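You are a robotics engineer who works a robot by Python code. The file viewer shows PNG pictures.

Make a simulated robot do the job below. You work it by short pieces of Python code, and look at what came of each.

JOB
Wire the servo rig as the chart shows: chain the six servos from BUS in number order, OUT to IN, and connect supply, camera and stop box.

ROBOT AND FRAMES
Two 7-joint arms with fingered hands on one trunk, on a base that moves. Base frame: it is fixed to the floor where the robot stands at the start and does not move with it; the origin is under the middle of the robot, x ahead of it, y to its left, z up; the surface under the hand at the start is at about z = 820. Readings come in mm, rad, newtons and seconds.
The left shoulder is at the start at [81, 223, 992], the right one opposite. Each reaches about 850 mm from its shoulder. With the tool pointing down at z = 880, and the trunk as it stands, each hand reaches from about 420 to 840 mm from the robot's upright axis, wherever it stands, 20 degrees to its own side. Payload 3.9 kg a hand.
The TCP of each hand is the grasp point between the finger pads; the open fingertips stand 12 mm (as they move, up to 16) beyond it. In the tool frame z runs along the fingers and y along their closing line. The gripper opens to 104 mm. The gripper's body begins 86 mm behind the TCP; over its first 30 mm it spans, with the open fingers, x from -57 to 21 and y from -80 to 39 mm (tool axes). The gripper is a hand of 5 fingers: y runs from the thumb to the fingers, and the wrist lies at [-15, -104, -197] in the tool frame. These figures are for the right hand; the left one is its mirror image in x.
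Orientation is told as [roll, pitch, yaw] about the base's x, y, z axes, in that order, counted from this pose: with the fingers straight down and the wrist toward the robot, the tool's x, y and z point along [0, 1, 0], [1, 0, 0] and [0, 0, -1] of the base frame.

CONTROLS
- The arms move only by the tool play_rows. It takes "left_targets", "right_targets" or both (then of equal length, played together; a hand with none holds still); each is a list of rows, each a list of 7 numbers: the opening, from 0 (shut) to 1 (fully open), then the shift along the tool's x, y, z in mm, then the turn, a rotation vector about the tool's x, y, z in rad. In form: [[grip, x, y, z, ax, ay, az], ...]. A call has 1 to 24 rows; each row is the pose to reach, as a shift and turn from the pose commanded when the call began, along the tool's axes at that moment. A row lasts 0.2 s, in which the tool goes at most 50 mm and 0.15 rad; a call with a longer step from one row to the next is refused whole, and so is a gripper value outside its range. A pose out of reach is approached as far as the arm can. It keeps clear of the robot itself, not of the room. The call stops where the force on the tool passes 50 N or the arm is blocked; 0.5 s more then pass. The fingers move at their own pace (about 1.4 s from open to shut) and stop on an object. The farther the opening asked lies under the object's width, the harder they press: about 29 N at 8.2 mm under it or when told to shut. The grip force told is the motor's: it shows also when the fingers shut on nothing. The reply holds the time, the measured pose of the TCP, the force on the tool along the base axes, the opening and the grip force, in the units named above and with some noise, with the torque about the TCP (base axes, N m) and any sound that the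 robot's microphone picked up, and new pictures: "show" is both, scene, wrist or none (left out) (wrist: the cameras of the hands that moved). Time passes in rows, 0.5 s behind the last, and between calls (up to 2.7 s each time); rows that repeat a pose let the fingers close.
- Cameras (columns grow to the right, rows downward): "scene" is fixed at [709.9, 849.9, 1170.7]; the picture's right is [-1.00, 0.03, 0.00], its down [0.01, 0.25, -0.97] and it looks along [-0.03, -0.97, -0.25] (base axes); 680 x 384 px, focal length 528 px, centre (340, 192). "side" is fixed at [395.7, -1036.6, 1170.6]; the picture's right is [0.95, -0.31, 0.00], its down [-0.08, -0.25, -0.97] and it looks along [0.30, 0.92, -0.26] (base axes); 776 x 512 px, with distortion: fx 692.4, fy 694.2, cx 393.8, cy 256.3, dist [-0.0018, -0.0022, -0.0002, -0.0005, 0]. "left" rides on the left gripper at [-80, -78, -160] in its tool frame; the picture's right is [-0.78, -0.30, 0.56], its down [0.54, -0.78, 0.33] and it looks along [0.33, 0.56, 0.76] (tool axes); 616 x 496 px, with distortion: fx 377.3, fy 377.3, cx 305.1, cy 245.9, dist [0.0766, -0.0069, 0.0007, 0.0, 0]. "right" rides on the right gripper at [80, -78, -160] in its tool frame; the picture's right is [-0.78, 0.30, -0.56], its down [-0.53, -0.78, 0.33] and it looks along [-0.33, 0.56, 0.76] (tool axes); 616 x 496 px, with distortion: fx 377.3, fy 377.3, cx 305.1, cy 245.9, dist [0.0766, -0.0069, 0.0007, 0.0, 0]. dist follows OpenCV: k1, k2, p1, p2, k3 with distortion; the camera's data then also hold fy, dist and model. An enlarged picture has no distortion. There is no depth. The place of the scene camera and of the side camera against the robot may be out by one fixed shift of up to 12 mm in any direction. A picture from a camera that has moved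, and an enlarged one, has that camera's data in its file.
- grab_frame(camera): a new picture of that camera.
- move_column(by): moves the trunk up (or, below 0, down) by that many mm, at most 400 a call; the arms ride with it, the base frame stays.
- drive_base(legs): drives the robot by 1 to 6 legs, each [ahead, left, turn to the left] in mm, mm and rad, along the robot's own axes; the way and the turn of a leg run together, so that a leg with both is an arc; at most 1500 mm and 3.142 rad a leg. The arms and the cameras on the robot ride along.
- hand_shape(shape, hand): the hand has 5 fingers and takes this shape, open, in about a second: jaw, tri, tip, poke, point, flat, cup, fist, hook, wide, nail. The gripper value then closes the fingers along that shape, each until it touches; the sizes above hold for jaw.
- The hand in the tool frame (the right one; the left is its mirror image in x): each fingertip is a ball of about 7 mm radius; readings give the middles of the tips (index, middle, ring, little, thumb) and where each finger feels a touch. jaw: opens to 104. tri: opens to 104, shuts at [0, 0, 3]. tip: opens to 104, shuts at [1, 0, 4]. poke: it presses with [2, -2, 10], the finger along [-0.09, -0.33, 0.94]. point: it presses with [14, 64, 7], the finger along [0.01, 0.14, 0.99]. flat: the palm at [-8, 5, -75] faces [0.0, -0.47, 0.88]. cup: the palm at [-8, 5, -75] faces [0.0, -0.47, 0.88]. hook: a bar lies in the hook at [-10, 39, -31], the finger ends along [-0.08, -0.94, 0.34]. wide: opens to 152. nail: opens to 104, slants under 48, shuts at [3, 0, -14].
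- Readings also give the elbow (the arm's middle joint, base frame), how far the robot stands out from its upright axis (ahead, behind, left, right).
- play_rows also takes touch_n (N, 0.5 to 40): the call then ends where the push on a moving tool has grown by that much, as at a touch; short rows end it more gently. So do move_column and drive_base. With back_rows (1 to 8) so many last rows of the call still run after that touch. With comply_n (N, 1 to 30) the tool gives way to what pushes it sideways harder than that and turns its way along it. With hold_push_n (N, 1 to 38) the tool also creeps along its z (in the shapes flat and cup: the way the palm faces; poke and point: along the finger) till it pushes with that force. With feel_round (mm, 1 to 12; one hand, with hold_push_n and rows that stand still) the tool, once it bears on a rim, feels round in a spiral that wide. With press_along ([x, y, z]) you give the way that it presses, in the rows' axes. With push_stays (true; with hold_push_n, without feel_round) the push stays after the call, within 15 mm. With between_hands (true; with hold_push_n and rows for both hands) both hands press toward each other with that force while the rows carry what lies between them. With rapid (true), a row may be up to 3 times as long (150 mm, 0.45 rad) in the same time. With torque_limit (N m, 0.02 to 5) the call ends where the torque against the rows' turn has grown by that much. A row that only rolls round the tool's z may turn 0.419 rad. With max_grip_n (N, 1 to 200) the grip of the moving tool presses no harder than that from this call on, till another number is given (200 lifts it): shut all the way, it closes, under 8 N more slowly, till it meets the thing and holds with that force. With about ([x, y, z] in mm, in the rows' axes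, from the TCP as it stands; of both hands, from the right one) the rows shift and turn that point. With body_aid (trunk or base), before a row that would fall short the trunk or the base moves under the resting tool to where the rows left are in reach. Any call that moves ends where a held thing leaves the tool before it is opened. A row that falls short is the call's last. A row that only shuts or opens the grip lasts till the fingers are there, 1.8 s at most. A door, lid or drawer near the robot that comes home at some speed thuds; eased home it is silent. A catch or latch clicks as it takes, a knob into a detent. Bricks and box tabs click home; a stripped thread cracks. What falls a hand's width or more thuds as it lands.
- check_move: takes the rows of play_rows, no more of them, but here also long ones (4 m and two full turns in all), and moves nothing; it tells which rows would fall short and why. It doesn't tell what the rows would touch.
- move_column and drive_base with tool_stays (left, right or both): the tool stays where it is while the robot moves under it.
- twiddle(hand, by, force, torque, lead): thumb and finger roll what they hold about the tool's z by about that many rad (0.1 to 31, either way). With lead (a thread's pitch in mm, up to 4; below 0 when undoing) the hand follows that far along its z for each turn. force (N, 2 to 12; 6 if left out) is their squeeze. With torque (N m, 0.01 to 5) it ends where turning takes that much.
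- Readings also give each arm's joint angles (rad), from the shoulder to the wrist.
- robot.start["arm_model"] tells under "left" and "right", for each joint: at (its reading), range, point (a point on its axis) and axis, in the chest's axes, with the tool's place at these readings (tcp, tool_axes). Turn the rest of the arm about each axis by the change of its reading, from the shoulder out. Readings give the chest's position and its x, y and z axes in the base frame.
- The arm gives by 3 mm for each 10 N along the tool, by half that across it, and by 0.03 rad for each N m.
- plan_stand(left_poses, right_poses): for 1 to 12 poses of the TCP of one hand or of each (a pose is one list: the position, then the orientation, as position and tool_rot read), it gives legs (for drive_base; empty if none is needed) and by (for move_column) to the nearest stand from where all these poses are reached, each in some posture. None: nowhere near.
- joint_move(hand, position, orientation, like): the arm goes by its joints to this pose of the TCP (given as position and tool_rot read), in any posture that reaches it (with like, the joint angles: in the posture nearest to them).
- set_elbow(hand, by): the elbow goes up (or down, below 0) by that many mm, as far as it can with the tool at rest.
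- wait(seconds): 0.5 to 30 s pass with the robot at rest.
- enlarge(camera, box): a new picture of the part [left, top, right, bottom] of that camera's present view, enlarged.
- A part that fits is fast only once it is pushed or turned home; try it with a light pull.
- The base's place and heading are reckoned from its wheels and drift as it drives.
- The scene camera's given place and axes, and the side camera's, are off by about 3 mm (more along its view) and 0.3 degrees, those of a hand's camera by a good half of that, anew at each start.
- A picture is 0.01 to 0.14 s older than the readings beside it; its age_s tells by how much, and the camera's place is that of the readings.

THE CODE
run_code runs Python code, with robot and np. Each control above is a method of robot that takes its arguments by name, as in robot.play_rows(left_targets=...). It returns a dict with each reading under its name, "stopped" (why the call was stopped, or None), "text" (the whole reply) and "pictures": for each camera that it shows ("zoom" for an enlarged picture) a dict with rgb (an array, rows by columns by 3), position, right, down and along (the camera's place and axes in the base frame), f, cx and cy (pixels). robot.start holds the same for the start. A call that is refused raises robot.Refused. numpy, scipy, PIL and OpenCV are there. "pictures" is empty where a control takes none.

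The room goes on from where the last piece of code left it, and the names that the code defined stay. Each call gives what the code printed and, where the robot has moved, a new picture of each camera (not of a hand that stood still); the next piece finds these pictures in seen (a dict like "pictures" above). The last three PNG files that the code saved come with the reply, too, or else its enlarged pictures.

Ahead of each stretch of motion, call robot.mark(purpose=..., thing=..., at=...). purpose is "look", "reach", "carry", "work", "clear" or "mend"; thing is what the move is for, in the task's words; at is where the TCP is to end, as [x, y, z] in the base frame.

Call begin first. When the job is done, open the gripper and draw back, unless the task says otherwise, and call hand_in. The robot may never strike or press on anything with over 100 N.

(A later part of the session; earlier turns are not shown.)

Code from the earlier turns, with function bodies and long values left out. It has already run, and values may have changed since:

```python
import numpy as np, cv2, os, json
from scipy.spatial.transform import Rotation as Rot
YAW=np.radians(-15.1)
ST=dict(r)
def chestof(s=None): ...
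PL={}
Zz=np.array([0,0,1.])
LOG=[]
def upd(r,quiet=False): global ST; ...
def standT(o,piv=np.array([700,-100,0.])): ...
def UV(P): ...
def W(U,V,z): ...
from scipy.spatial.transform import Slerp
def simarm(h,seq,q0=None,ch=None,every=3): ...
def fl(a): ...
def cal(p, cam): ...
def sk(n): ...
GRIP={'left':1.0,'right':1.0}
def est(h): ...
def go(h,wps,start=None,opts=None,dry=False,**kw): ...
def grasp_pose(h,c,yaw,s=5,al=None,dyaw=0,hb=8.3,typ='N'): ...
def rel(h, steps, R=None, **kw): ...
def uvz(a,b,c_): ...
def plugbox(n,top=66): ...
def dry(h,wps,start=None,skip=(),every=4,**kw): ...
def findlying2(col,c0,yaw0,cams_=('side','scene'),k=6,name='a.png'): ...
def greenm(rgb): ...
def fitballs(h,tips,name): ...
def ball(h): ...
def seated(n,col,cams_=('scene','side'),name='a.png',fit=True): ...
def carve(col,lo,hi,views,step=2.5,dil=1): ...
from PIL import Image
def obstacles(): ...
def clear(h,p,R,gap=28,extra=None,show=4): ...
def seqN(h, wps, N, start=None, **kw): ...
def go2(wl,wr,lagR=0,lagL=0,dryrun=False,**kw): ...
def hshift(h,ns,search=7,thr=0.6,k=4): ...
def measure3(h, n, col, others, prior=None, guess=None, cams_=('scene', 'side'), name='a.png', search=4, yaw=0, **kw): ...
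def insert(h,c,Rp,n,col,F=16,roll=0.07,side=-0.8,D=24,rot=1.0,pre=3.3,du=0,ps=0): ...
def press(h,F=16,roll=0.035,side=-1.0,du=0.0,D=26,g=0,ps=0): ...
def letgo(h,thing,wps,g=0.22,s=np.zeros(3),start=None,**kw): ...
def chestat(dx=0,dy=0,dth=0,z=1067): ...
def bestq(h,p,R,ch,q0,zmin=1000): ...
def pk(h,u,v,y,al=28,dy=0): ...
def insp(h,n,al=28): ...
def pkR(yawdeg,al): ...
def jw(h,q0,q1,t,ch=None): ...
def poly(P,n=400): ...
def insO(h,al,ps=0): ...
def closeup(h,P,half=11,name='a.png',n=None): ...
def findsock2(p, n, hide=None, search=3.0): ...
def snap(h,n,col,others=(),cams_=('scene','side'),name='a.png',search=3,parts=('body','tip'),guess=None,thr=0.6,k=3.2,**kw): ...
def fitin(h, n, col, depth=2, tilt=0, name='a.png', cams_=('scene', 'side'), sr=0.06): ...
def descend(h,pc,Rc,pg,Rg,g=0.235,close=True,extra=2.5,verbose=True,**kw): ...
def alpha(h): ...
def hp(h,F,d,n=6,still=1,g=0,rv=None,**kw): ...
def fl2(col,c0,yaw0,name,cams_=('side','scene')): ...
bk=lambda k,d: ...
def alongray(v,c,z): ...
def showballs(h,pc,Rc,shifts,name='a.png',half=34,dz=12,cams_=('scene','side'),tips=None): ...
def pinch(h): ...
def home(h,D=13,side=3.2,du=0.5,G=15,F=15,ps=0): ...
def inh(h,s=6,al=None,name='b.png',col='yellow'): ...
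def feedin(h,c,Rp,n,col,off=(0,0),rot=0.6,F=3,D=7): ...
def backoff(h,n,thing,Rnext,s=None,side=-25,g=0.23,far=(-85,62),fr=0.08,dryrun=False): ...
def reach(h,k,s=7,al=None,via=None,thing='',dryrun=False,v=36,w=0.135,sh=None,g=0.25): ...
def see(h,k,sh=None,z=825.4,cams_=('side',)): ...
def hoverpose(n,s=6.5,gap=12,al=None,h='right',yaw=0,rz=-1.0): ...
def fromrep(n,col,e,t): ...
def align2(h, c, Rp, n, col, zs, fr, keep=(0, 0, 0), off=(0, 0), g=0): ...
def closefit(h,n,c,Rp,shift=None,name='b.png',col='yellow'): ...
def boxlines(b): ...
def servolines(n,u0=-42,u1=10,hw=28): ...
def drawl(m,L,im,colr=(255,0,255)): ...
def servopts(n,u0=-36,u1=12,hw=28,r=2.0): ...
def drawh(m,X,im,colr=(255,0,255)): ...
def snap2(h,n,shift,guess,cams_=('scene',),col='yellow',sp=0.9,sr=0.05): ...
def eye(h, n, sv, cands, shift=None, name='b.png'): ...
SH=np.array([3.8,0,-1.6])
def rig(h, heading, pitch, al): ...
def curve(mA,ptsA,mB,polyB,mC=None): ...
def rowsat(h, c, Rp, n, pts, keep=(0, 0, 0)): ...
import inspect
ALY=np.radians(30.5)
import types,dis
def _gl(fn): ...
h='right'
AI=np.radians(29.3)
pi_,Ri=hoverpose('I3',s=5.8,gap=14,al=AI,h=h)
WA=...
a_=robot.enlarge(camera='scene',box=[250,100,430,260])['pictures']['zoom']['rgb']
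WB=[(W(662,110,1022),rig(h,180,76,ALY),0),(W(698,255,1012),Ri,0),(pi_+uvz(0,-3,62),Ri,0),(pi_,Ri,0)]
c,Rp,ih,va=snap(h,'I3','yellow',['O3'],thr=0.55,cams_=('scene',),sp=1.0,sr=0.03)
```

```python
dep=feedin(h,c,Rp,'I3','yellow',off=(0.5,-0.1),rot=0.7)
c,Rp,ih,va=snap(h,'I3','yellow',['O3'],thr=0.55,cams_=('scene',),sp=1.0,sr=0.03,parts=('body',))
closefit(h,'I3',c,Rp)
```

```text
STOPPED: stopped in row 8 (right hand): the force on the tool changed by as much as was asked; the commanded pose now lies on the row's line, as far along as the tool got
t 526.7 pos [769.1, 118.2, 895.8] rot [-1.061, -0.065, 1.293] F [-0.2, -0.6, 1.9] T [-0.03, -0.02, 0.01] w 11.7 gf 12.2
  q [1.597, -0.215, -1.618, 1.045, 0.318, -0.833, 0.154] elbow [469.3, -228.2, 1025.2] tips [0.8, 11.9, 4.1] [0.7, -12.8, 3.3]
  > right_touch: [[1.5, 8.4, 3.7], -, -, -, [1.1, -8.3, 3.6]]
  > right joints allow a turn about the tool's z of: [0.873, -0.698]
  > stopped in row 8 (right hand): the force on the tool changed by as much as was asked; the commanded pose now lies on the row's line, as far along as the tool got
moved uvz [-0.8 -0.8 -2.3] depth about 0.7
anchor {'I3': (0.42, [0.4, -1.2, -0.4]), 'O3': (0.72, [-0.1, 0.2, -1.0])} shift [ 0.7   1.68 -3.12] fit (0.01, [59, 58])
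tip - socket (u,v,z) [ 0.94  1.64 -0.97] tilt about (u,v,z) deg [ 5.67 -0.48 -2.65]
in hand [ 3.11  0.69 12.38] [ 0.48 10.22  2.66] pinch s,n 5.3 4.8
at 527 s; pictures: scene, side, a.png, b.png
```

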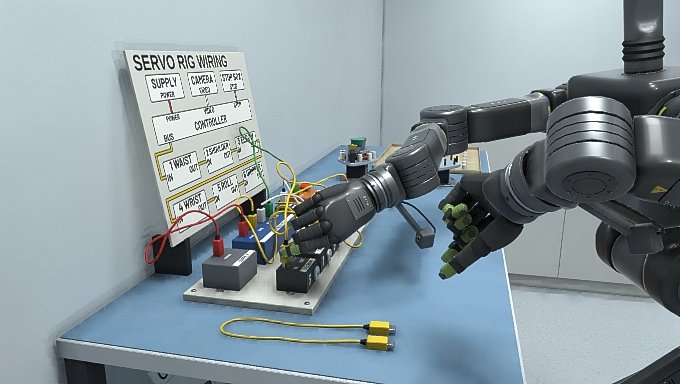

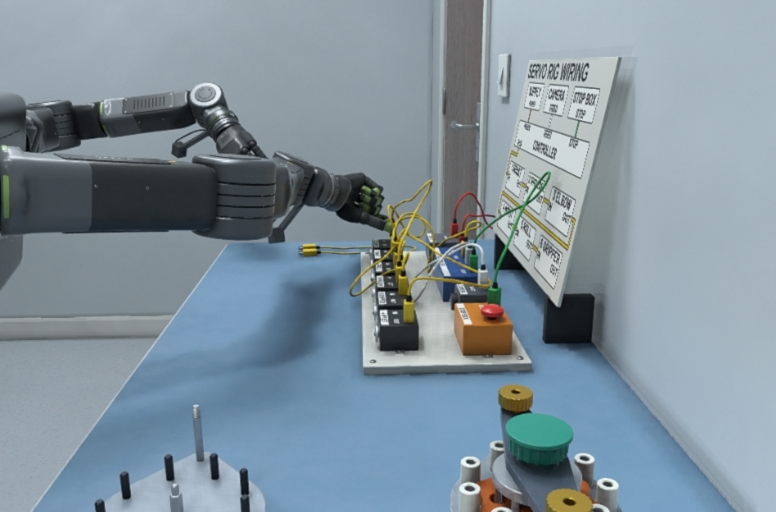

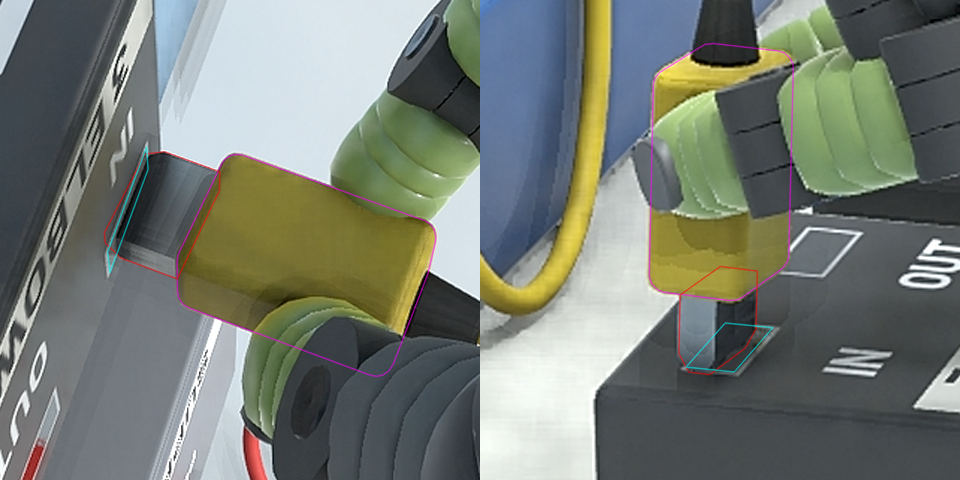

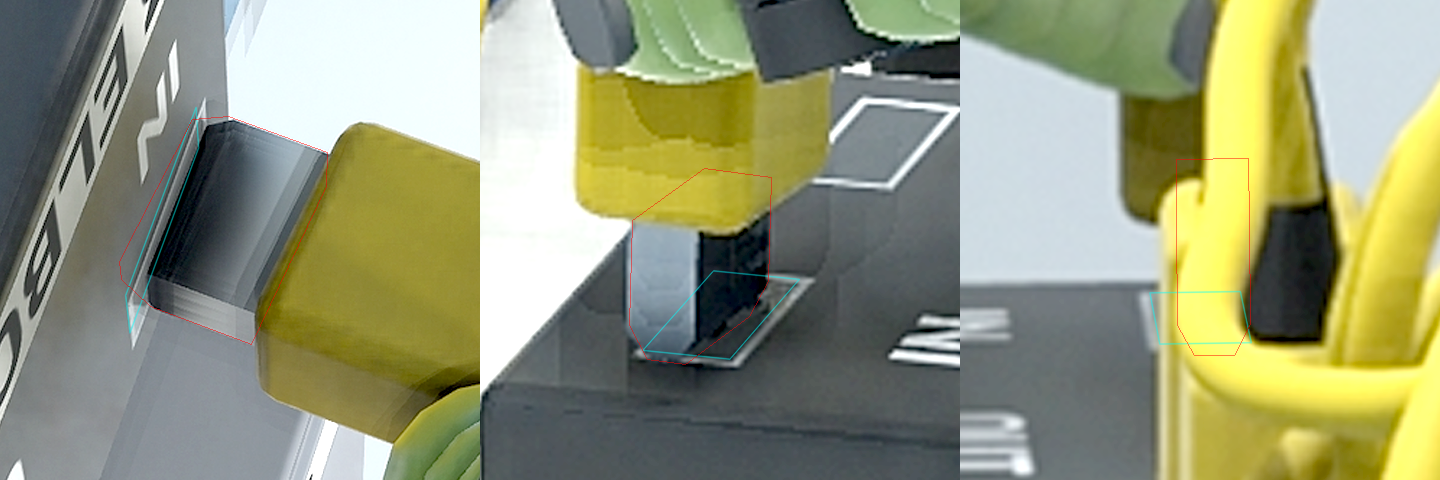

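```python
robot.mark(purpose='mend',thing='yellow plug at servo 3 IN: centre the tip',at=fl(est(h)[0]+Zz*1))
r=rel(h,rowsat(h,c,Rp,'I3',[(0.8,1.2,0.2,0.2),(0.4,0.5,0.3,0.5)],keep=(0,0,0)))
c,Rp,ih,va=snap(h,'I3','yellow',['O3'],thr=0.55,cams_=('scene',),sp=1.0,sr=0.03)
closefit(h,'I3',c,Rp)
```

```text
t 527.6 pos [768.9, 119.9, 895.4] rot [-1.059, -0.016, 1.321] F [0.2, 0.1, 0.0] T [-0.03, -0.01, 0.02] w 12.3 gf 11.9
  q [1.618, -0.222, -1.625, 1.035, 0.391, -0.826, 0.075] elbow [468.2, -229.0, 1030.6] tips [0.8, 11.9, 4.1] [0.7, -12.8, 3.3]
  > right_touch: [[1.4, 7.7, 4.4], -, -, -, [0.9, -8.0, 2.3]]
  > right joints allow a turn about the tool's z of: [1.047, -0.698]
anchor {'I3': (0.66, [-0.3, 0.7, -0.4]), 'O3': (0.77, [-0.2, 0.5, -0.4])} shift [ 0.5   2.23 -3.03] fit (0.08, [111, 100])
tip - socket (u,v,z) [-0.09  0.94 -0.3 ] tilt about (u,v,z) deg [ 2.13 -0.93 -1.25]
in hand [ 3.56  0.41 12.2 ] [0.85 9.82 2.03] pinch s,n 5.6 4.4
at 528 s; pictures: scene, side, a.png, b.png
```

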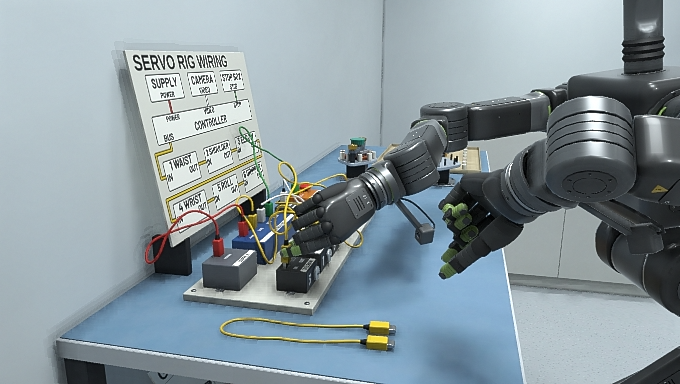

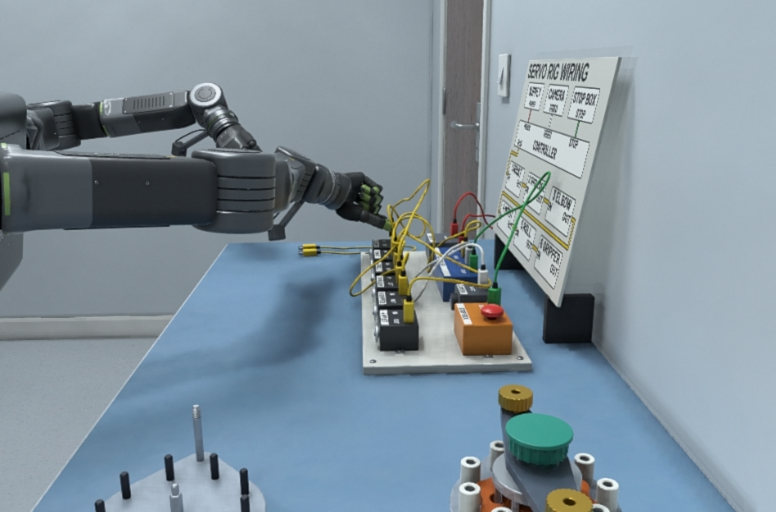

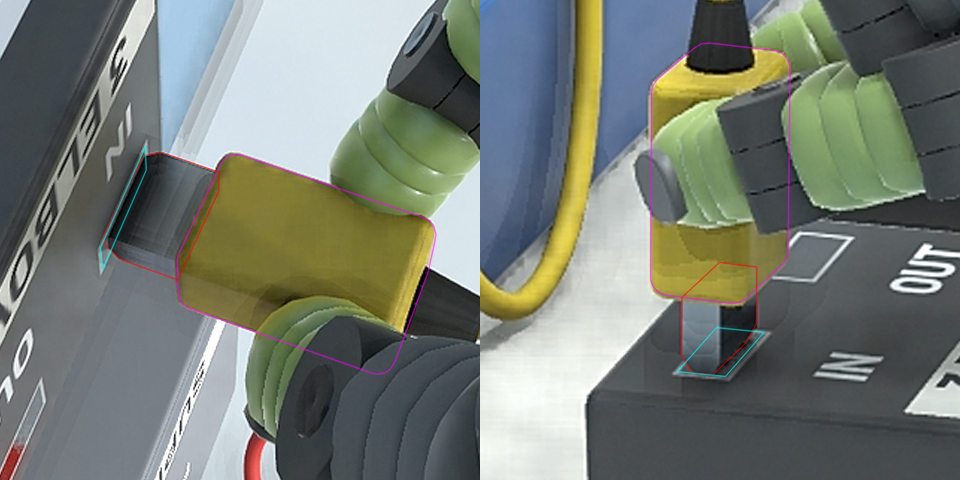

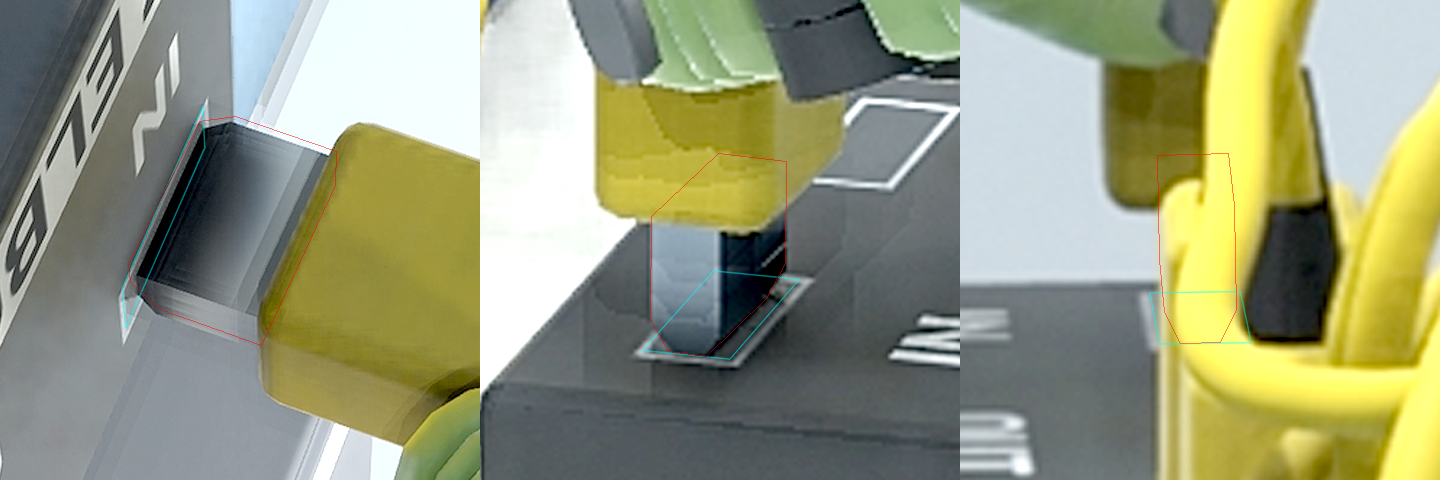

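```python
robot.mark(purpose='work',thing='push the yellow plug into servo 3 IN',at=fl(est(h)[0]-Zz*8.7))
p0=est(h)[0]
r=rel(h,rowsat(h,c,Rp,'I3',[(0.1,0.2,-0.4,0.15),(0.1,0,-1.2,0.3),(0.2,0,-2.4,0.3),(0.3,-0.2,-3.7,0.3),(0.4,-0.4,-5,0.3),(0.5,-0.6,-6.3,0.3),(0.5,-0.8,-7.6,0.3)]),touch_n=3)
print(UV(est(h)[0])-UV(p0))
closefit(h,'I3',None,None)
```

```text
STOPPED: stopped in row 6 (right hand): the force on the tool changed by as much as was asked; the commanded pose now lies on the row's line, as far along as the tool got
t 529.5 pos [769.3, 119.3, 893.6] rot [-1.052, -0.006, 1.328] F [0.2, -0.1, 1.5] T [-0.02, 0.02, 0.0] w 12.3 gf 12.1
  q [1.618, -0.222, -1.625, 1.023, 0.414, -0.813, 0.051] elbow [468.2, -229.0, 1030.6] tips [0.8, 11.9, 4.1] [0.7, -12.8, 3.3]
  > right_touch: [[1.1, 7.9, 4.8], -, -, -, [1.5, -8.2, 2.5]]
  > right joints allow a turn about the tool's z of: [1.047, -0.698]
  > stopped in row 6 (right hand): the force on the tool changed by as much as was asked; the commanded pose now lies on the row's line, as far along as the tool got
[ 0.8 -0.4 -2.6]
at 529 s; pictures: scene, side, b.png
```

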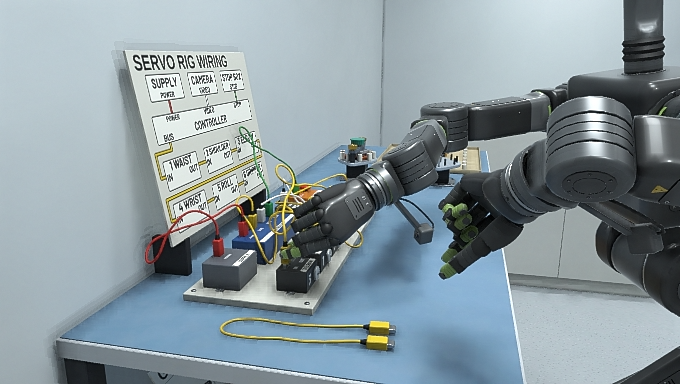

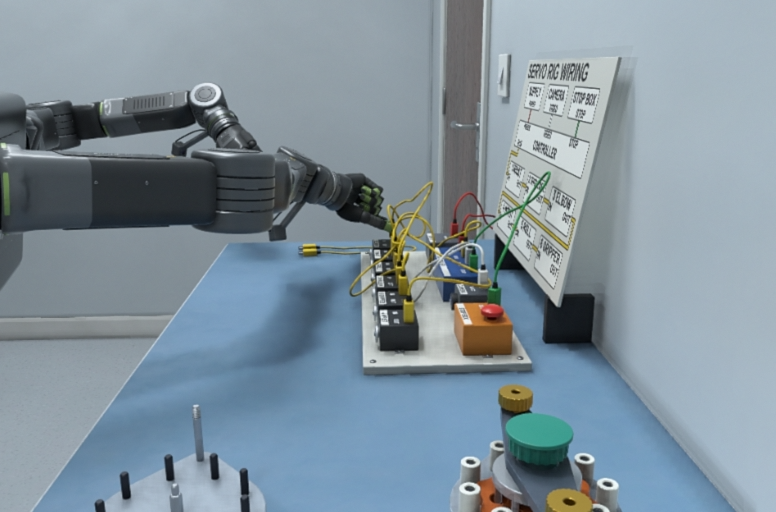

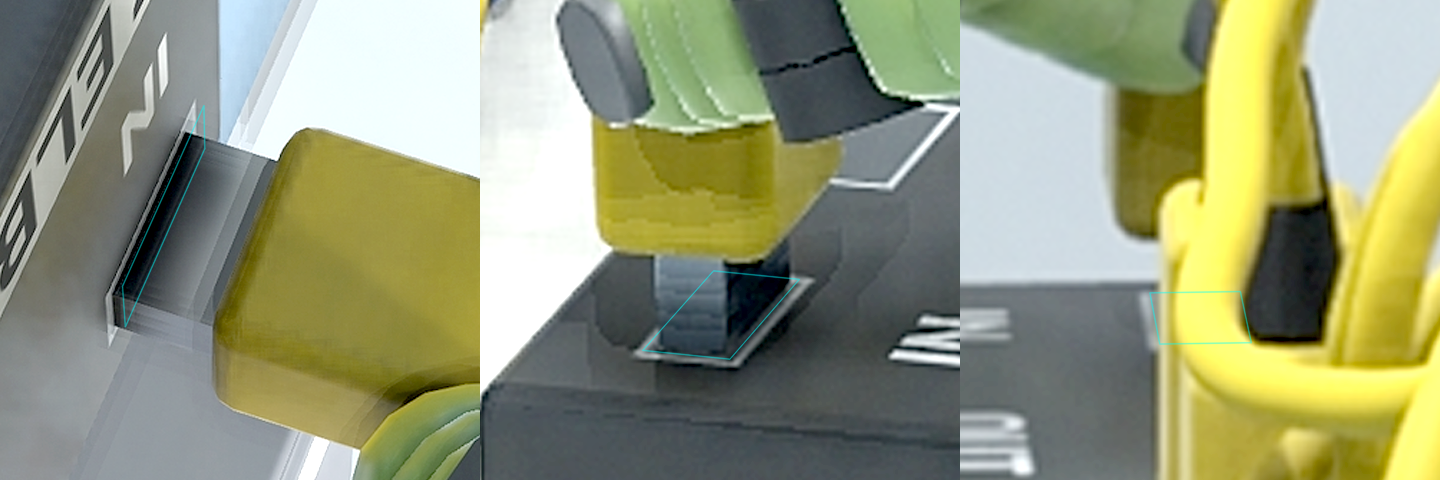

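```python
r=home(h,D=14.5,side=1.9,du=0.8,G=14,F=12)
print(r.get('heard'))
closeup(h,sk('I3')+Zz*10,22,'a.png','I3')
```

```text
t 531.9 pos [768.8, 118.0, 884.5] rot [-1.058, -0.011, 1.332] F [-1.4, 2.0, 9.4] T [0.02, -0.03, 0.01] w 11.6 gf 13.2
  q [1.595, -0.216, -1.63, 1.025, 0.377, -0.803, 0.068] elbow [469.3, -224.5, 1024.6] tips [-0.3, 12.8, 4.3] [-1.4, -12.1, 2.5]
  > right_touch: [[0.2, 9.1, 4.6], -, -, -, [-1.3, -6.3, 2.5]]
  > right joints allow a turn about the tool's z of: [1.047, -0.698]
  > heard: snap
moved uvz [-0.1 -1.4 -9.1]
snap
at 532 s; pictures: scene, right, side, a.png
```

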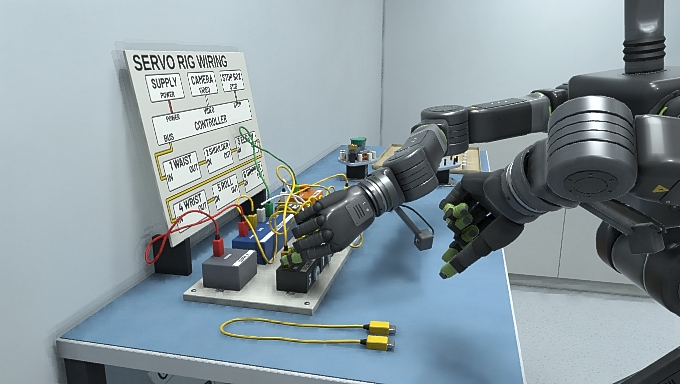

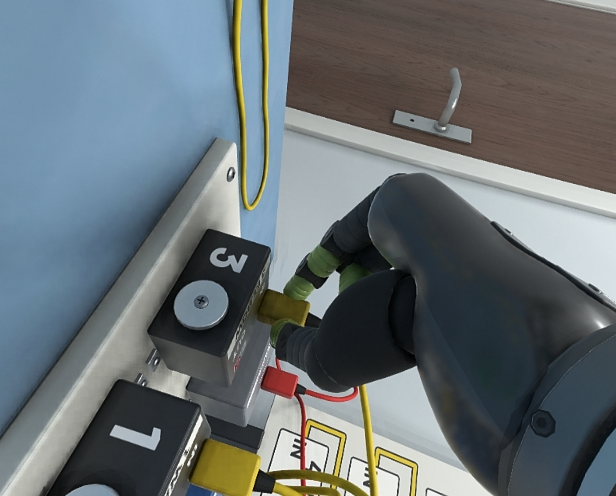

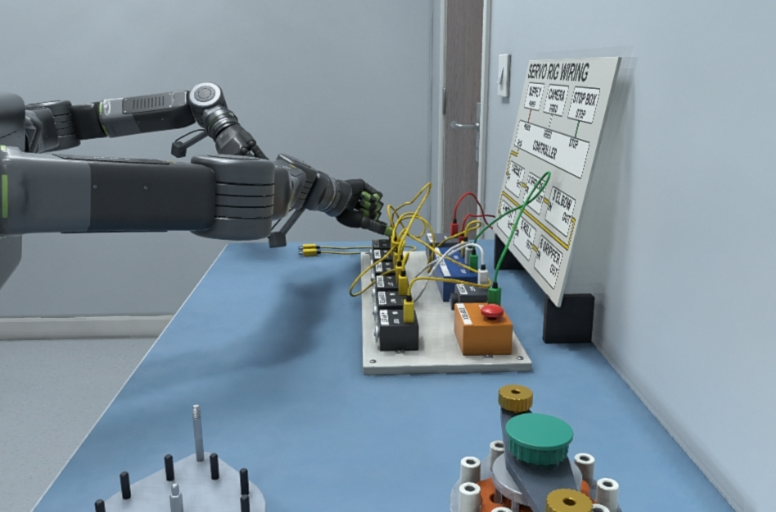

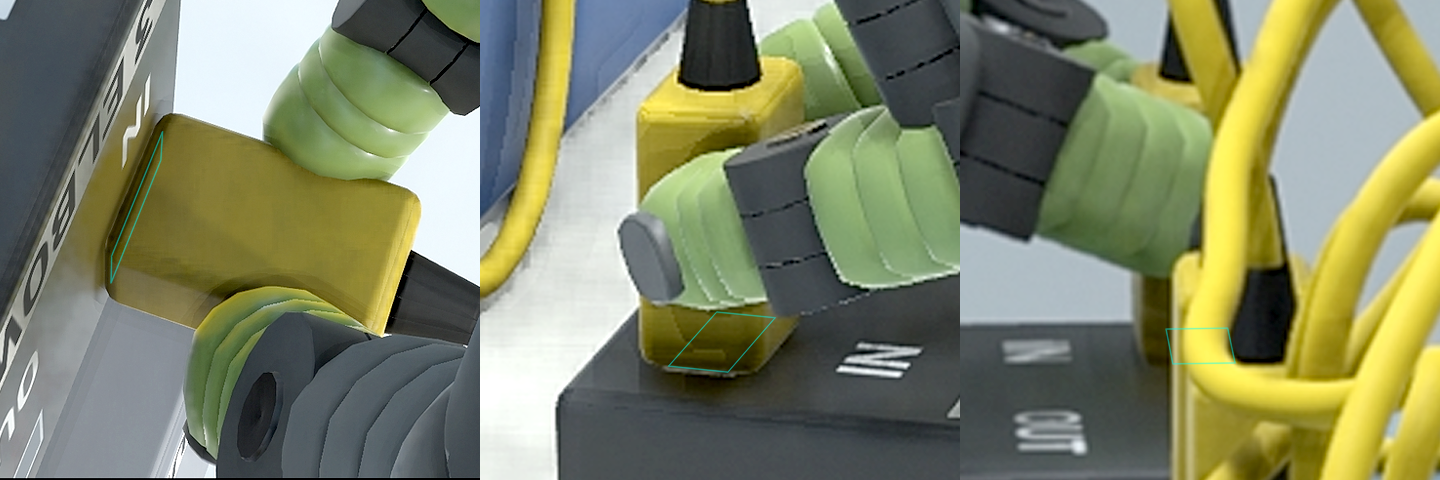

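```python
PL['A2']=fl2('yellow',PL['A2'][:3],PL['A2'][3],'a.png',cams_=('scene','left'))
PL['A1']=fl2('yellow',PL['A1'][:3],PL['A1'][3],'b.png',cams_=('scene','left'))
p0,R0_=est('right');Rpk=rig('right',115,25,ALY);SL=Slerp([0,1],Rot.from_matrix([R0_,Rpk]));s_=uvz(-0.9,0.5,6)
WP=[(p0+s_+uvz(-15,0,9),R0_,0.24),(p0+s_+uvz(-52,-5,34),R0_,0.25),(p0+s_+uvz(-105,-70,66),SL(0.12).as_matrix(),0.26),(W(560,50,965),SL(0.55).as_matrix(),0.26),(W(510,-240,955),Rpk,0.26)]
GRIP['right']=0.23;seq=dry('right',WP,start=(p0+s_,R0_),v=38,w=0.13,every=2);GRIP['right']=0.0
for al_ in (20,24,28,31):
    pg,Rg=grasp_pose('left',PL['A2'][:3]-np.array([3,0,-1]),PL['A2'][3],s=6,al=np.radians(al_));print(al_);dry('left',[(pg+uvz(-10,0,60),Rg,0.25),(pg+uvz(0,0,26),Rg,0.25),(pg,Rg,0.25)],v=36,w=0.13,every=30)
```

```text
plug [648.21 268.52 826.1 ] UV [555.9 428.1 826.1] rel rig 182.8 (0.14, [6, 55])
plug [647.25 231.74 822.68] UV [564.5 392.4 822.7] rel rig 185.2 (0.08, [172, 151])
19 rows; right hand would fall short: row 15, 16, 17, 18, 19 (row 15: joint 4 at its end (1 is at the shoulder); short by 39.0 mm and 0.087 rad; the last pose is in reach with the trunk moved by -100.0 mm; with body_aid the robot looks for a place from which the rows are in reach)
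0 [758. 122. 897.] [ 1.61 -0.22 -1.62  1.06  0.39 -0.84  0.07] m 0.19 el [ 467. -224. 1030.] err 0.0 0.0
2 [705. 120. 930.] [ 1.66 -0.16 -1.58  1.32  0.41 -1.05  0.14] m 0.24 el [ 473. -241. 1047.] err 0.0 0.0
4 [650.  75. 954.] [ 1.68 -0.04 -1.49  1.63  0.45 -1.33  0.29] m 0.36 el [ 479. -280. 1053.] err 0.0 0.0
6 [611.  10. 960.] [ 1.64  0.1  -1.39  1.88  0.52 -1.54  0.47] m 0.47 el [ 480. -328. 1043.] err 0.0 0.0
8 [576. -57. 963.] [ 1.59  0.26 -1.26  2.1   0.62 -1.71  0.64] m 0.3 el [ 473. -378. 1029.] err 0.0 0.0
10 [ 542. -125.  963.] [ 1.52  0.43 -1.12  2.29  0.75 -1.82  0.79] m 0.19 el [ 454. -433. 1014.] err 0.0 0.0
12 [ 509. -193.  961.] [ 1.44  0.64 -0.94  2.45  0.93 -1.86  0.9 ] m 0.07 el [ 418. -497. 1001.] err 0.0 0.0
14 [ 478. -262.  959.] [ 1.32  0.93 -0.71  2.51  1.15 -1.78  0.95] m 0.0 el [ 350. -568.  998.] err 9.5 0.036
15 [ 462. -296.  958.] [ 1.22  1.11 -0.58  2.51  1.27 -1.68  0.94] m 0.0 el [ 296. -603. 1007.] err 16.2 0.059
16 [ 446. -330.  956.] [ 1.07  1.37 -0.44  2.51  1.41 -1.49  0.9 ] m 0.0 el [ 223. -632. 1035.] err 18.1 0.058
17 [ 435. -354.  955.] [ 0.95  1.64 -0.4   2.51  1.52 -1.24  0.85] m 0.0 el [ 155. -640. 1088.] err 15.8 0.043
18 [ 430. -365.  955.] [ 0.95  1.75 -0.44  2.51  1.57 -1.13  0.81] m 0.0 el [ 128. -636. 1114.] err 13.0 0.034
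clear [('servo3', 20.5, 0, [1, -19, 5]), ('plugI1', 33.4, 0, [0, -28, -11]), ('servo1', 40.3, 0, [0, -28, -11]), ('plate', 54.5, 0, [1, -19, 5]), ('plugO1', 58.8, 0, [0, -34, -24]), ('table', 64.9, 0, [85, -86, -171])]
20
12 rows; left hand would fall short: row 10, 11, 12 (row 10: joint 5, 6 at its end (1 is at the shoulder); short by 11.0 mm and 0.017 rad; the last pose is in reach with the trunk moved by -150.0 mm; with body_aid the robot looks for a place from which the rows are in reach)
0 [571. 277. 934.] [ 1.31  1.49 -1.03  1.71  2.32 -1.2  -1.92] m 0.54 el [ 199.  458. 1053.] err 0.0 0.0
8 [640. 270. 896.] [ 1.75  0.6  -1.58  0.48  2.15 -2.01 -1.66] m 0.0 el [ 436.  301. 1071.] err 4.9 0.022
9 [651. 267. 868.] [ 1.7   0.38 -1.69  0.05  2.16 -2.01 -1.86] m 0.0 el [ 466.  235. 1055.] err 19.2 0.118
10 [654. 267. 845.] [ 1.66  0.4  -1.62  0.1   2.11 -2.01 -1.85] m 0.0 el [ 463.  240. 1044.] err 7.9 0.075
11 [654. 267. 834.] [ 1.65  0.35 -1.56  0.03  2.02 -2.01 -1.91] m 0.0 el [ 468.  227. 1040.] err 12.2 0.077
clear [('table', 28.2, 11, [28, 24, -32]), ('plate', 58.2, 11, [44, 14, -42]), ('servo3', 81.5, 11, [42, 22, -85]), ('servo1', 149.0, 11, [42, 22, -85]), ('supply', 150.2, 11, [42, 22, -85]), ('plugI1', 162.6, 11, [42, 22, -85])]
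24
13 rows; left hand would fall short: row 10, 11, 12, 13 (row 10: joint 6 at its end (1 is at the shoulder); short by 4.0 mm and 0.052 rad; the last pose is in reach with the trunk moved by -100.0 mm; with body_aid the robot looks for a place from which the rows are in reach)
0 [571. 277. 934.] [ 1.31  1.49 -1.03  1.72  2.33 -1.2  -1.92] m 0.54 el [ 199.  458. 1053.] err 0.0 0.0
8 [633. 270. 900.] [ 1.7   0.69 -1.39  0.65  2.06 -2.01 -1.58] m 0.0 el [ 420.  325. 1061.] err 1.0 0.005
9 [642. 269. 895.] [ 1.77  0.47 -1.75  0.25  2.24 -2.01 -1.75] m 0.0 el [ 454.  265. 1072.] err 20.7 0.118
10 [652. 267. 867.] [ 1.75  0.54 -1.82  0.43  2.33 -1.95 -1.66] m 0.06 el [ 445.  285. 1066.] err 12.5 0.089
11 [654. 267. 844.] [ 1.72  0.54 -1.88  0.43  2.38 -1.91 -1.69] m 0.09 el [ 445.  284. 1057.] err 16.7 0.081
12 [654. 267. 834.] [ 1.72  0.53 -1.93  0.43  2.43 -1.9  -1.71] m 0.11 el [ 446.  283. 1055.] err 18.7 0.075
clear [('table', 25.3, 12, [28, 24, -32]), ('plate', 55.5, 12, [44, 14, -42]), ('servo3', 77.8, 12, [42, 22, -85]), ('supply', 145.1, 12, [42, 22, -85]), ('servo1', 146.9, 12, [42, 22, -85]), ('plugI1', 160.7, 12, [42, 22, -85])]
28
13 rows; left hand would fall short: row 10, 11, 12, 13 (row 10: joint 6 at its end (1 is at the shoulder); short by 8.0 mm and 0.105 rad; no clear posture reaches the last pose from here; it does with the base 100.0 mm ahead and 0.0 to the left; it does with the tool turned by [0.244, -0.436, -0.175] rad about the base axes; with body_aid the robot looks for a place from which the rows are in reach)
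0 [571. 277. 934.] [ 1.31  1.49 -1.03  1.71  2.33 -1.2  -1.92] m 0.54 el [ 199.  458. 1053.] err 0.0 0.0
8 [633. 270. 900.] [ 1.76  0.63 -1.6   0.54  2.18 -2.01 -1.62] m 0.0 el [ 430.  311. 1073.] err 4.3 0.02
9 [641. 269. 896.] [ 1.72  0.31 -1.89  0.03  2.34 -2.01 -1.85] m 0.0 el [ 471.  216. 1058.] err 53.5 0.197
10 [652. 267. 868.] [ 1.69  0.34 -2.01  0.03  2.49 -2.01 -1.79] m 0.0 el [ 468.  226. 1046.] err 26.6 0.209
11 [654. 267. 844.] [ 1.66  0.34 -2.12  0.03  2.59 -2.01 -1.81] m 0.0 el [ 467.  225. 1032.] err 22.8 0.173
12 [654. 267. 834.] [ 1.64  0.34 -2.22  0.03  2.69 -2.01 -1.83] m 0.0 el [ 467.  225. 1025.] err 22.4 0.155
clear [('table', 22.3, 12, [28, 24, -32]), ('plate', 53.2, 12, [44, 14, -42]), ('servo3', 74.5, 12, [42, 22, -85]), ('supply', 140.4, 12, [42, 22, -85]), ('servo1', 145.2, 12, [42, 22, -85]), ('plugI1', 159.1, 11, [42, 22, -85])]
31
13 rows; left hand would fall short: row 10, 11, 12, 13 (row 10: joint 6 at its end (1 is at the shoulder); short by 9.0 mm and 0.122 rad; no clear posture reaches the last pose from here; it does with the base 100.0 mm ahead and 0.0 to the left; it does with the tool turned by [0.227, -0.436, -0.192] rad about the base axes; with body_aid the robot looks for a place from which the rows are in reach)
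0 [571. 277. 934.] [ 1.32  1.49 -1.03  1.71  2.32 -1.2  -1.92] m 0.54 el [ 200.  458. 1053.] err 0.0 0.0
8 [633. 270. 900.] [ 1.79  0.58 -1.76  0.44  2.29 -2.01 -1.67] m 0.0 el [ 439.  295. 1079.] err 9.9 0.045
9 [641. 269. 896.] [ 1.82  0.54 -1.98  0.44  2.46 -1.96 -1.64] m 0.04 el [ 444.  285. 1084.] err 14.0 0.129
10 [652. 267. 869.] [ 1.8   0.5  -2.13  0.44  2.61 -1.89 -1.64] m 0.12 el [ 449.  276. 1075.] err 27.6 0.185
11 [655. 266. 844.] [ 1.78  0.48 -2.26  0.44  2.72 -1.86 -1.69] m 0.14 el [ 451.  271. 1068.] err 31.2 0.16
12 [655. 266. 834.] [ 1.78  0.47 -2.38  0.44  2.82 -1.85 -1.73] m 0.04 el [ 453.  268. 1066.] err 32.5 0.146
clear [('table', 20.0, 12, [28, 24, -32]), ('plate', 51.7, 12, [44, 14, -42]), ('servo3', 72.3, 12, [42, 22, -85]), ('supply', 137.3, 12, [42, 22, -85]), ('servo1', 144.0, 12, [42, 22, -85]), ('plugI1', 158.0, 11, [42, 22, -85])]
at 532 s; pictures: scene, side, a.png, b.png
```

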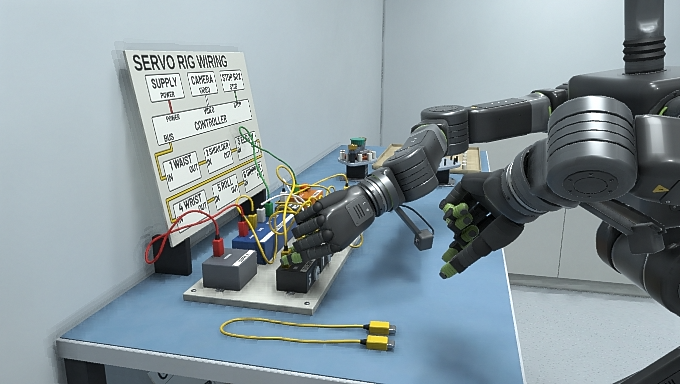

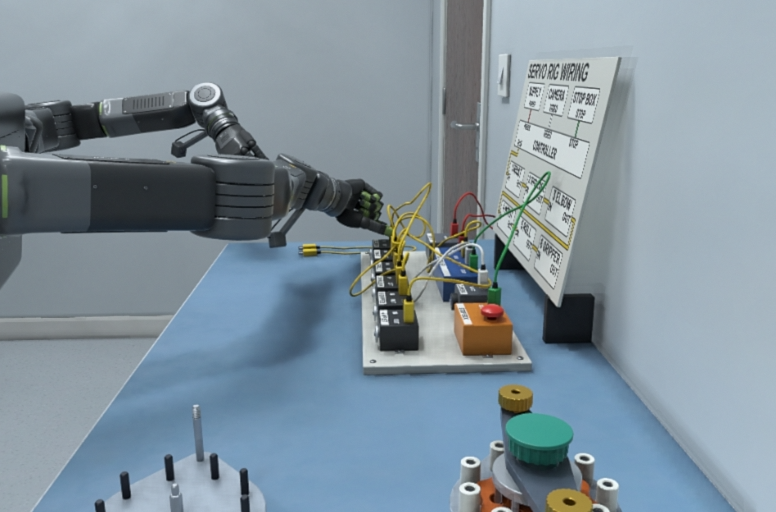

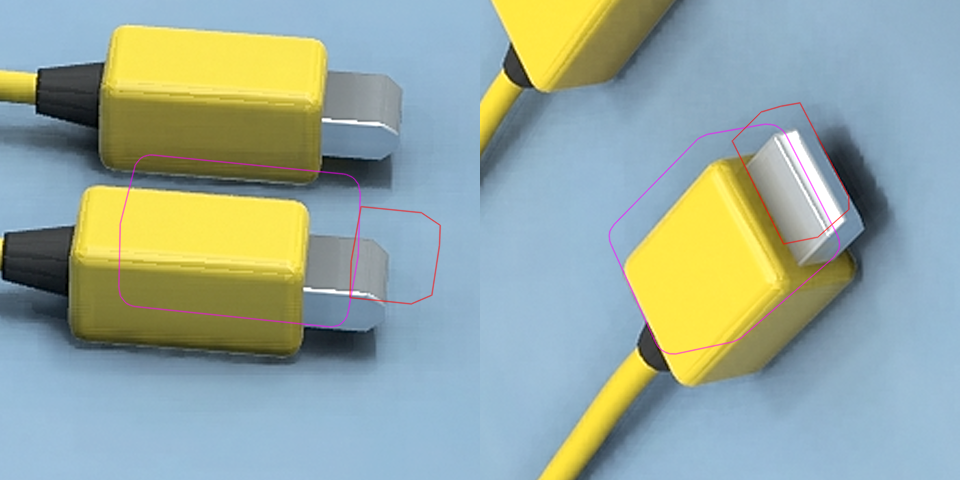

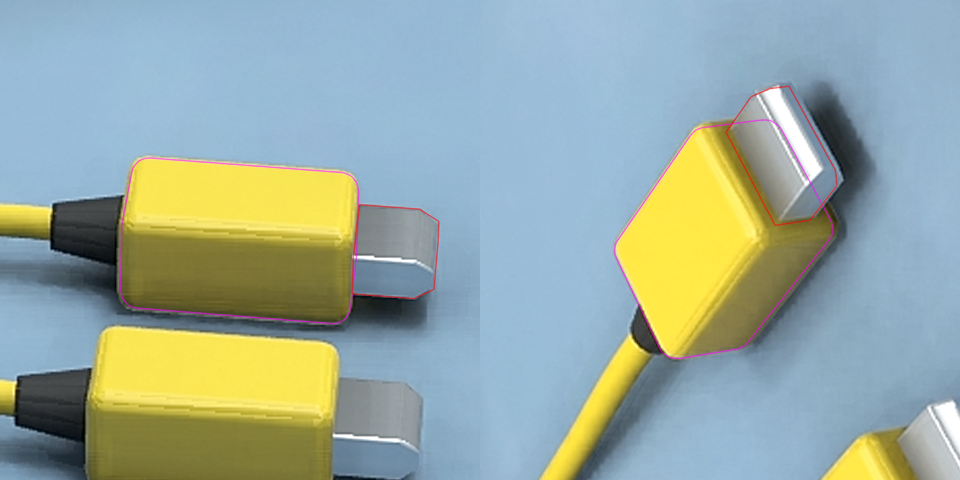

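```python
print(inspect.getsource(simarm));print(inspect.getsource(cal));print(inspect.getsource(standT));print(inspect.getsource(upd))
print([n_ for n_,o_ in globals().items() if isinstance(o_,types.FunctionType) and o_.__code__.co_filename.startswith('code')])
print(ST['stands out'],ST['robot x, y, heading'],ST['chest position'],ST['trunk travel left (down, up)'],ST.get('stopped in leg 1'))
PL['A2']=findlying2('yellow',W(562,429,823.8),YAW+np.radians(185),cams_=('scene','side'))
PL['A1']=findlying2('yellow',W(565,392.5,823.8),YAW+np.radians(185),cams_=('scene','side'),name='b.png')
```

```text
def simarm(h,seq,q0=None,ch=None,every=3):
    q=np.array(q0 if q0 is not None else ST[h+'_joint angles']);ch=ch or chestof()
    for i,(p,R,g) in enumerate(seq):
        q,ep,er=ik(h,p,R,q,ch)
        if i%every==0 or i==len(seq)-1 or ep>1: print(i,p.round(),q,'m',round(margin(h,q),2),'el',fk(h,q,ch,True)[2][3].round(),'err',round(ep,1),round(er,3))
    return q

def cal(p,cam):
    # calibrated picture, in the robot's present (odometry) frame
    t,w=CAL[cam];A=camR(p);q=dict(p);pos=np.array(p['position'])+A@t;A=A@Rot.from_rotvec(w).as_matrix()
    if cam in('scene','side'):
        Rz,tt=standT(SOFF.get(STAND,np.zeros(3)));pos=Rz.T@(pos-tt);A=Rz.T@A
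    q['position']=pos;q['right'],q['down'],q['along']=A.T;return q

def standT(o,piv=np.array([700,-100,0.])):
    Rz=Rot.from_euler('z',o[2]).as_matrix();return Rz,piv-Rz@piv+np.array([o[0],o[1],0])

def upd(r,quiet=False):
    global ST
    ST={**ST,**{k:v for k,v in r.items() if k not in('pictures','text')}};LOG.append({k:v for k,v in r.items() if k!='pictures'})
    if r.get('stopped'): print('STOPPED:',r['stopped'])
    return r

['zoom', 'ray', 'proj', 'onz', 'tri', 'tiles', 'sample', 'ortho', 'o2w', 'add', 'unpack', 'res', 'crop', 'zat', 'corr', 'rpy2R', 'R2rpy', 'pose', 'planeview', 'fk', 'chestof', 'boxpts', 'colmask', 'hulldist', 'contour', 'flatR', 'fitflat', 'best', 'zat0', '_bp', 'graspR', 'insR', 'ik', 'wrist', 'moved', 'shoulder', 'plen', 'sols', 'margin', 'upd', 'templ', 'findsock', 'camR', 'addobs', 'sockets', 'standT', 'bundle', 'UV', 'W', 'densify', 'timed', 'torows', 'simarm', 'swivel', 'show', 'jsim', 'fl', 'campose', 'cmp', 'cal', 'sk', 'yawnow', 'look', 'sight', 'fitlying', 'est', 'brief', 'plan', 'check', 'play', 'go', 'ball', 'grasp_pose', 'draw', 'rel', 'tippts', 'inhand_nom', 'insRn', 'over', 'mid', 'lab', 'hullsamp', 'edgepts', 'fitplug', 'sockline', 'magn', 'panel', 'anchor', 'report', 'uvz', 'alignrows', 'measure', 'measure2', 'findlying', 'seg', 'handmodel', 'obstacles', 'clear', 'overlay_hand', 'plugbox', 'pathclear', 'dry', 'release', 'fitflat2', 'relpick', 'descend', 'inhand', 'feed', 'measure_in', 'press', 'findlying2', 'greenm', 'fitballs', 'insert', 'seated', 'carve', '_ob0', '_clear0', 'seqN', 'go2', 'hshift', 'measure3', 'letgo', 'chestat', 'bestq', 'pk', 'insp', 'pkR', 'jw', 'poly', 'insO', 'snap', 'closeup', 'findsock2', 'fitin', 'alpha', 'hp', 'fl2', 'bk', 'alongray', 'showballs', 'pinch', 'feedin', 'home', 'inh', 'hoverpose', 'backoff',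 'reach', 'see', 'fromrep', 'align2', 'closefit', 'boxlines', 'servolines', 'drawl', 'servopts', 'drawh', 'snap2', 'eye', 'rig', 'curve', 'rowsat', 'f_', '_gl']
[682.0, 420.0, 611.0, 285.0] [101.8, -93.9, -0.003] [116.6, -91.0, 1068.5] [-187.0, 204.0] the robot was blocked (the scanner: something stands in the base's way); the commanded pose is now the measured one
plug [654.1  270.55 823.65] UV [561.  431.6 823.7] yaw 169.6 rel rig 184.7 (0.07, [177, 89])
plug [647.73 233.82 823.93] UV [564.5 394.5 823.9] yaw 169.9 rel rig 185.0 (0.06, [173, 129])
at 532 s; pictures: a.png, b.png
```

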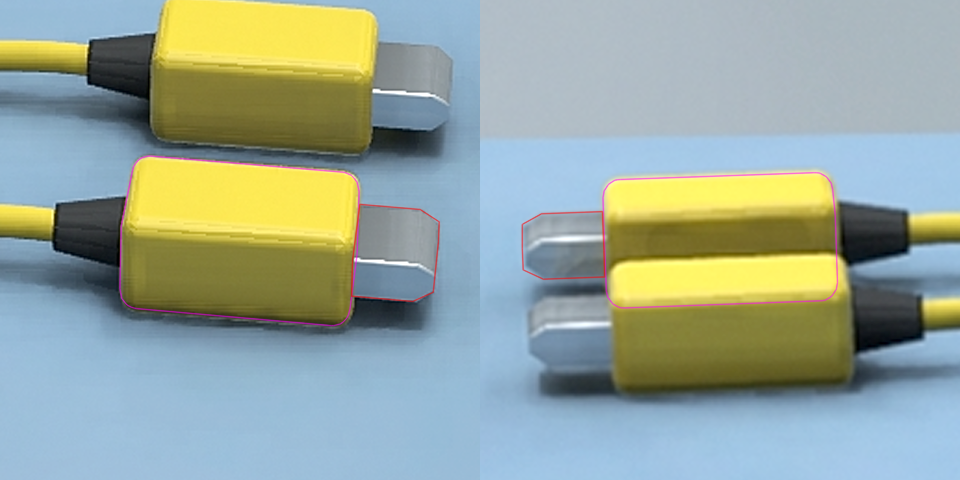

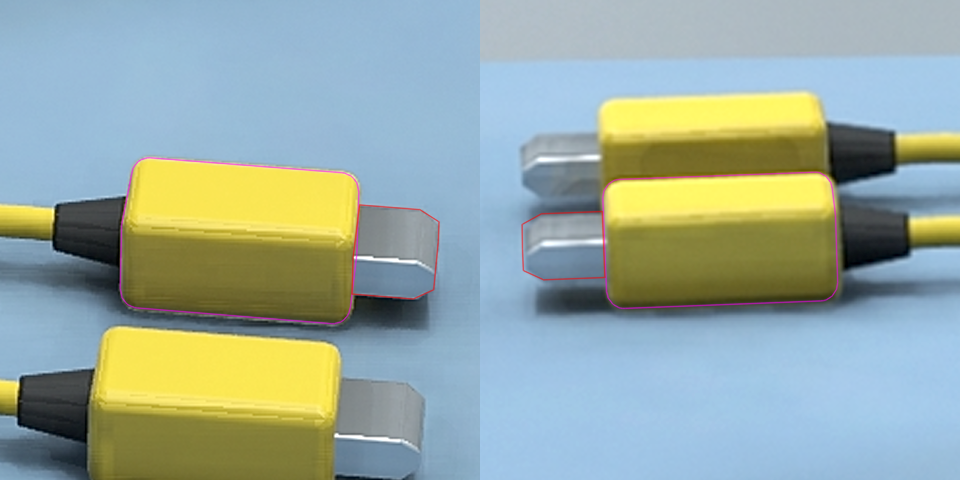

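```python
for i_,l_ in enumerate(LOG):
    if 'stopped in leg 1' in l_: print(i_,l_['text'][:900])
print(chestof())
```

```text
2 t: 10.0
left_position: [695.4, 27.5, 1204.2]
left_tool_rot: [-0.002, 0.004, -0.001]
left_force: [0.4, -0.4, -0.5]
left_ft_torque: [0.04, 0.01, 0.0]
left_gripper_width: 104.0
left_grip_force: 0.0
left_shape: tip
left_fingertips: [[-0.9, 58.7, 2.0], [8.6, -4.2, -47.8], [25.6, -7.7, -54.9], [36.9, -7.7, -61.0], [0.0, -59.9, 1.8]]
left_joint angles: [1.71, 0.23, -0.686, 1.25, 0.744, -1.957, 0.588]
left_elbow: [453.8, 190.4, 1173.4]
right_position: [548.9, -416.1, 1181.3]
right_tool_rot: [0.0, 0.0, 0.0]
right_force: [0.6, -0.8, 0.0]
right_ft_torque: [-0.03, -0.01, 0.01]
right_gripper_width: 104.0
right_grip_force: 0.0
right_shape: tip
right_fingertips: [[1.5, 58.2, 2.0], [-8.7, -2.3, -47.3], [-25.4, -6.9, -55.8], [-35.9, -8.1, -60.8], [-0.2, -59.6, 2.3]]
right_joint angles: [1.686, 1.037, -0.766, 1.862, -1.785, 1.908, -2.475]
right_elbow: [309.3, -594.4, 1161.8]
trunk travel left (down, up): 
(array([ 116.6,  -91. , 1068.5]), array([[ 0.99,  0.  ,  0.15],
       [-0.  ,  1.  ,  0.  ],
       [-0.15, -0.  ,  0.99]]))
at 532 s; pictures: none, as the robot has not moved
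```

```python
print(LOG[2]['text'][900:2200])
def stq(dU,dV,al=np.radians(30)):
    d=uvz(dU,dV,0);ch=chestat(d[0],d[1],0,1068);out=[]
    T=[('right',grasp_pose('right',PL['A1'][:3]-SH,PL['A1'][3],s=6,al=al),[1.58,0.3,-1.6,1.2,2.0,-1.3,-0.7],26),
       ('right',hoverpose('O3',s=5.8,gap=0,al=al,h='right'),[1.55,-0.1,-1.58,1.3,0.27,-0.84,0.04],0),
       ('left',grasp_pose('left',PL['A2'][:3],PL['A2'][3],s=6,al=al),[1.6,0.8,-1.5,0.9,2.3,-1.8,-1.7],26),
       ('left',hoverpose('I4',s=5.8,gap=0,al=al,h='left'),[1.55,-0.1,-1.58,1.3,0.27,-0.84,0.04],0)]
    for hh,(p_,R_),q0,dz in T:
        b=bestq(hh,p_+Zz*dz,R_,ch,q0)
        out.append(None if b is None else (round(b[0],2),np.round(b[1],2).tolist(),np.round(UV(b[2])).tolist()))
    return out
for dU,dV in((0,100),(0,140),(0,180),(0,220),(30,140),(-15,180)):
    print(dU,dV)
    for o_ in stq(dU,dV): print('   ',o_)
```

```text
[-255.0, 136.0]
robot x, y, heading: [101.8, -93.9, -0.003]
stands out: [660.0, 391.0, 362.0, 578.0]
chest position: [96.6, -95.6, 1139.5]
chest axes: [[0.9976, -0.0015, -0.0699], [0.0016, 1.0, 0.0012], [0.0699, -0.0013, 0.9976]]
stops so far: 1
stopped in leg 1: the robot was blocked (the scanner: something stands in the base's way); the commanded pose is now the measured one
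0 100
    None
    (np.float64(0.59), [1.56, 0.19, -1.55, 1.59, 0.32, -1.0, 0.08], [554.0, -123.0, 1011.0])
    (np.float64(0.05), [1.76, 0.39, -2.09, 0.44, 2.64, -1.95, -1.51], [389.0, 450.0, 1064.0])
    (np.float64(0.38), [1.63, -0.02, -1.64, 1.51, 0.55, -0.63, -0.17], [439.0, 324.0, 1031.0])
0 140
    (np.float64(0.09), [1.66, -0.31, -1.64, 0.37, 2.4, -1.33, -0.67], [497.0, 68.0, 1043.0])
    (np.float64(0.71), [1.56, 0.31, -1.55, 1.72, 0.32, -1.0, 0.08], [557.0, -123.0, 1012.0])
    (np.float64(0.19), [1.8, 0.45, -2.03, 0.69, 2.62, -1.81, -1.37], [378.0, 504.0, 1076.0])
    (np.float64(0.27), [1.62, -0.13, -1.63, 1.41, 0.54, -0.65, -0.16], [444.0, 326.0, 1029.0])
0 180
    (np.float64(0.33), [1.68, -0.08, -1.65, 0.76, 2.37, -1.21, -0.57], [535.0, 41.0, 1046.0])
    (np.float64(0.67), [1.71, 0.42, -1.72, 1.84, 0.32, -0.95, 0.25], [559.0, -119.0, 1054.0])
    (np.float64(0.25), [1.75, 0.48, -1.81, 0.84, 2.47, -1.75, -1.21], [373.0, 551.0, 1064.0])
    (np.float64(0.14), [1.62, -0.26, -1.63, 1.29, 0.54, -0.65, -0.17], [444.0, 326.0, 1028.0])
0 220
    (np.float64(0.48), [1.69, 0.08, -1.65, 0.98, 2.36, -1.16, -0.52], [551.0, 32.0, 1049.0])
    (np.float64(0.57), [1.85, 0.52, -1.9, 1.94, 0.29, -0.89, 0.41], [553.0, -110.0, 1094.0])
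    (np.float64(0.34), [1.75, 0.46, -1.8, 0.94, 2.49, -1.67, -1.13], [376.0, 587.0, 1066.0])
    (np.float64(0.02), [1.61, -0.39, -1.63, 1.14, 0.56, -0.64, -0.18], [438.0, 324.0, 1028.0])
30 140
    (np.float64(0.22), [1.68, -0.18, -1.65, 0.71, 2.36, -1.17, -0.52], [550.0, 33.0, 1046.0])
    (np.float64(0.7), [1.55, 0.3, -1.55, 1.81, 0.29, -1.1, 0.12], [586.0, -121.0, 1008.0])
    (np.float64(0.26), [1.85, 0.58, -2.03, 0.94, 2.6, -1.72, -1.31], [378.0, 538.0, 1088.0])
    (np.float64(0.29), [1.6, -0.11, -1.62, 1.54, 0.47, -0.75, -0.11], [472.0, 335.0, 1022.0])
-15 180
    (np.float64(0.28), [1.67, -0.12, -1.64, 0.63, 2.39, -1.27, -0.63], [514.0, 55.0, 1045.0])
    (np.float64(0.72), [1.71, 0.42, -1.73, 1.79, 0.34, -0.9, 0.23], [544.0, -120.0, 1055.0])
    (np.float64(0.22), [1.8, 0.38, -2.02, 0.69, 2.65, -1.77, -1.32], [376.0, 526.0, 1076.0])
    (np.float64(0.13), [1.63, -0.28, -1.65, 1.22, 0.59, -0.6, -0.2], [428.0, 320.0, 1032.0])
at 532 s; pictures: none, as the robot has not moved
```

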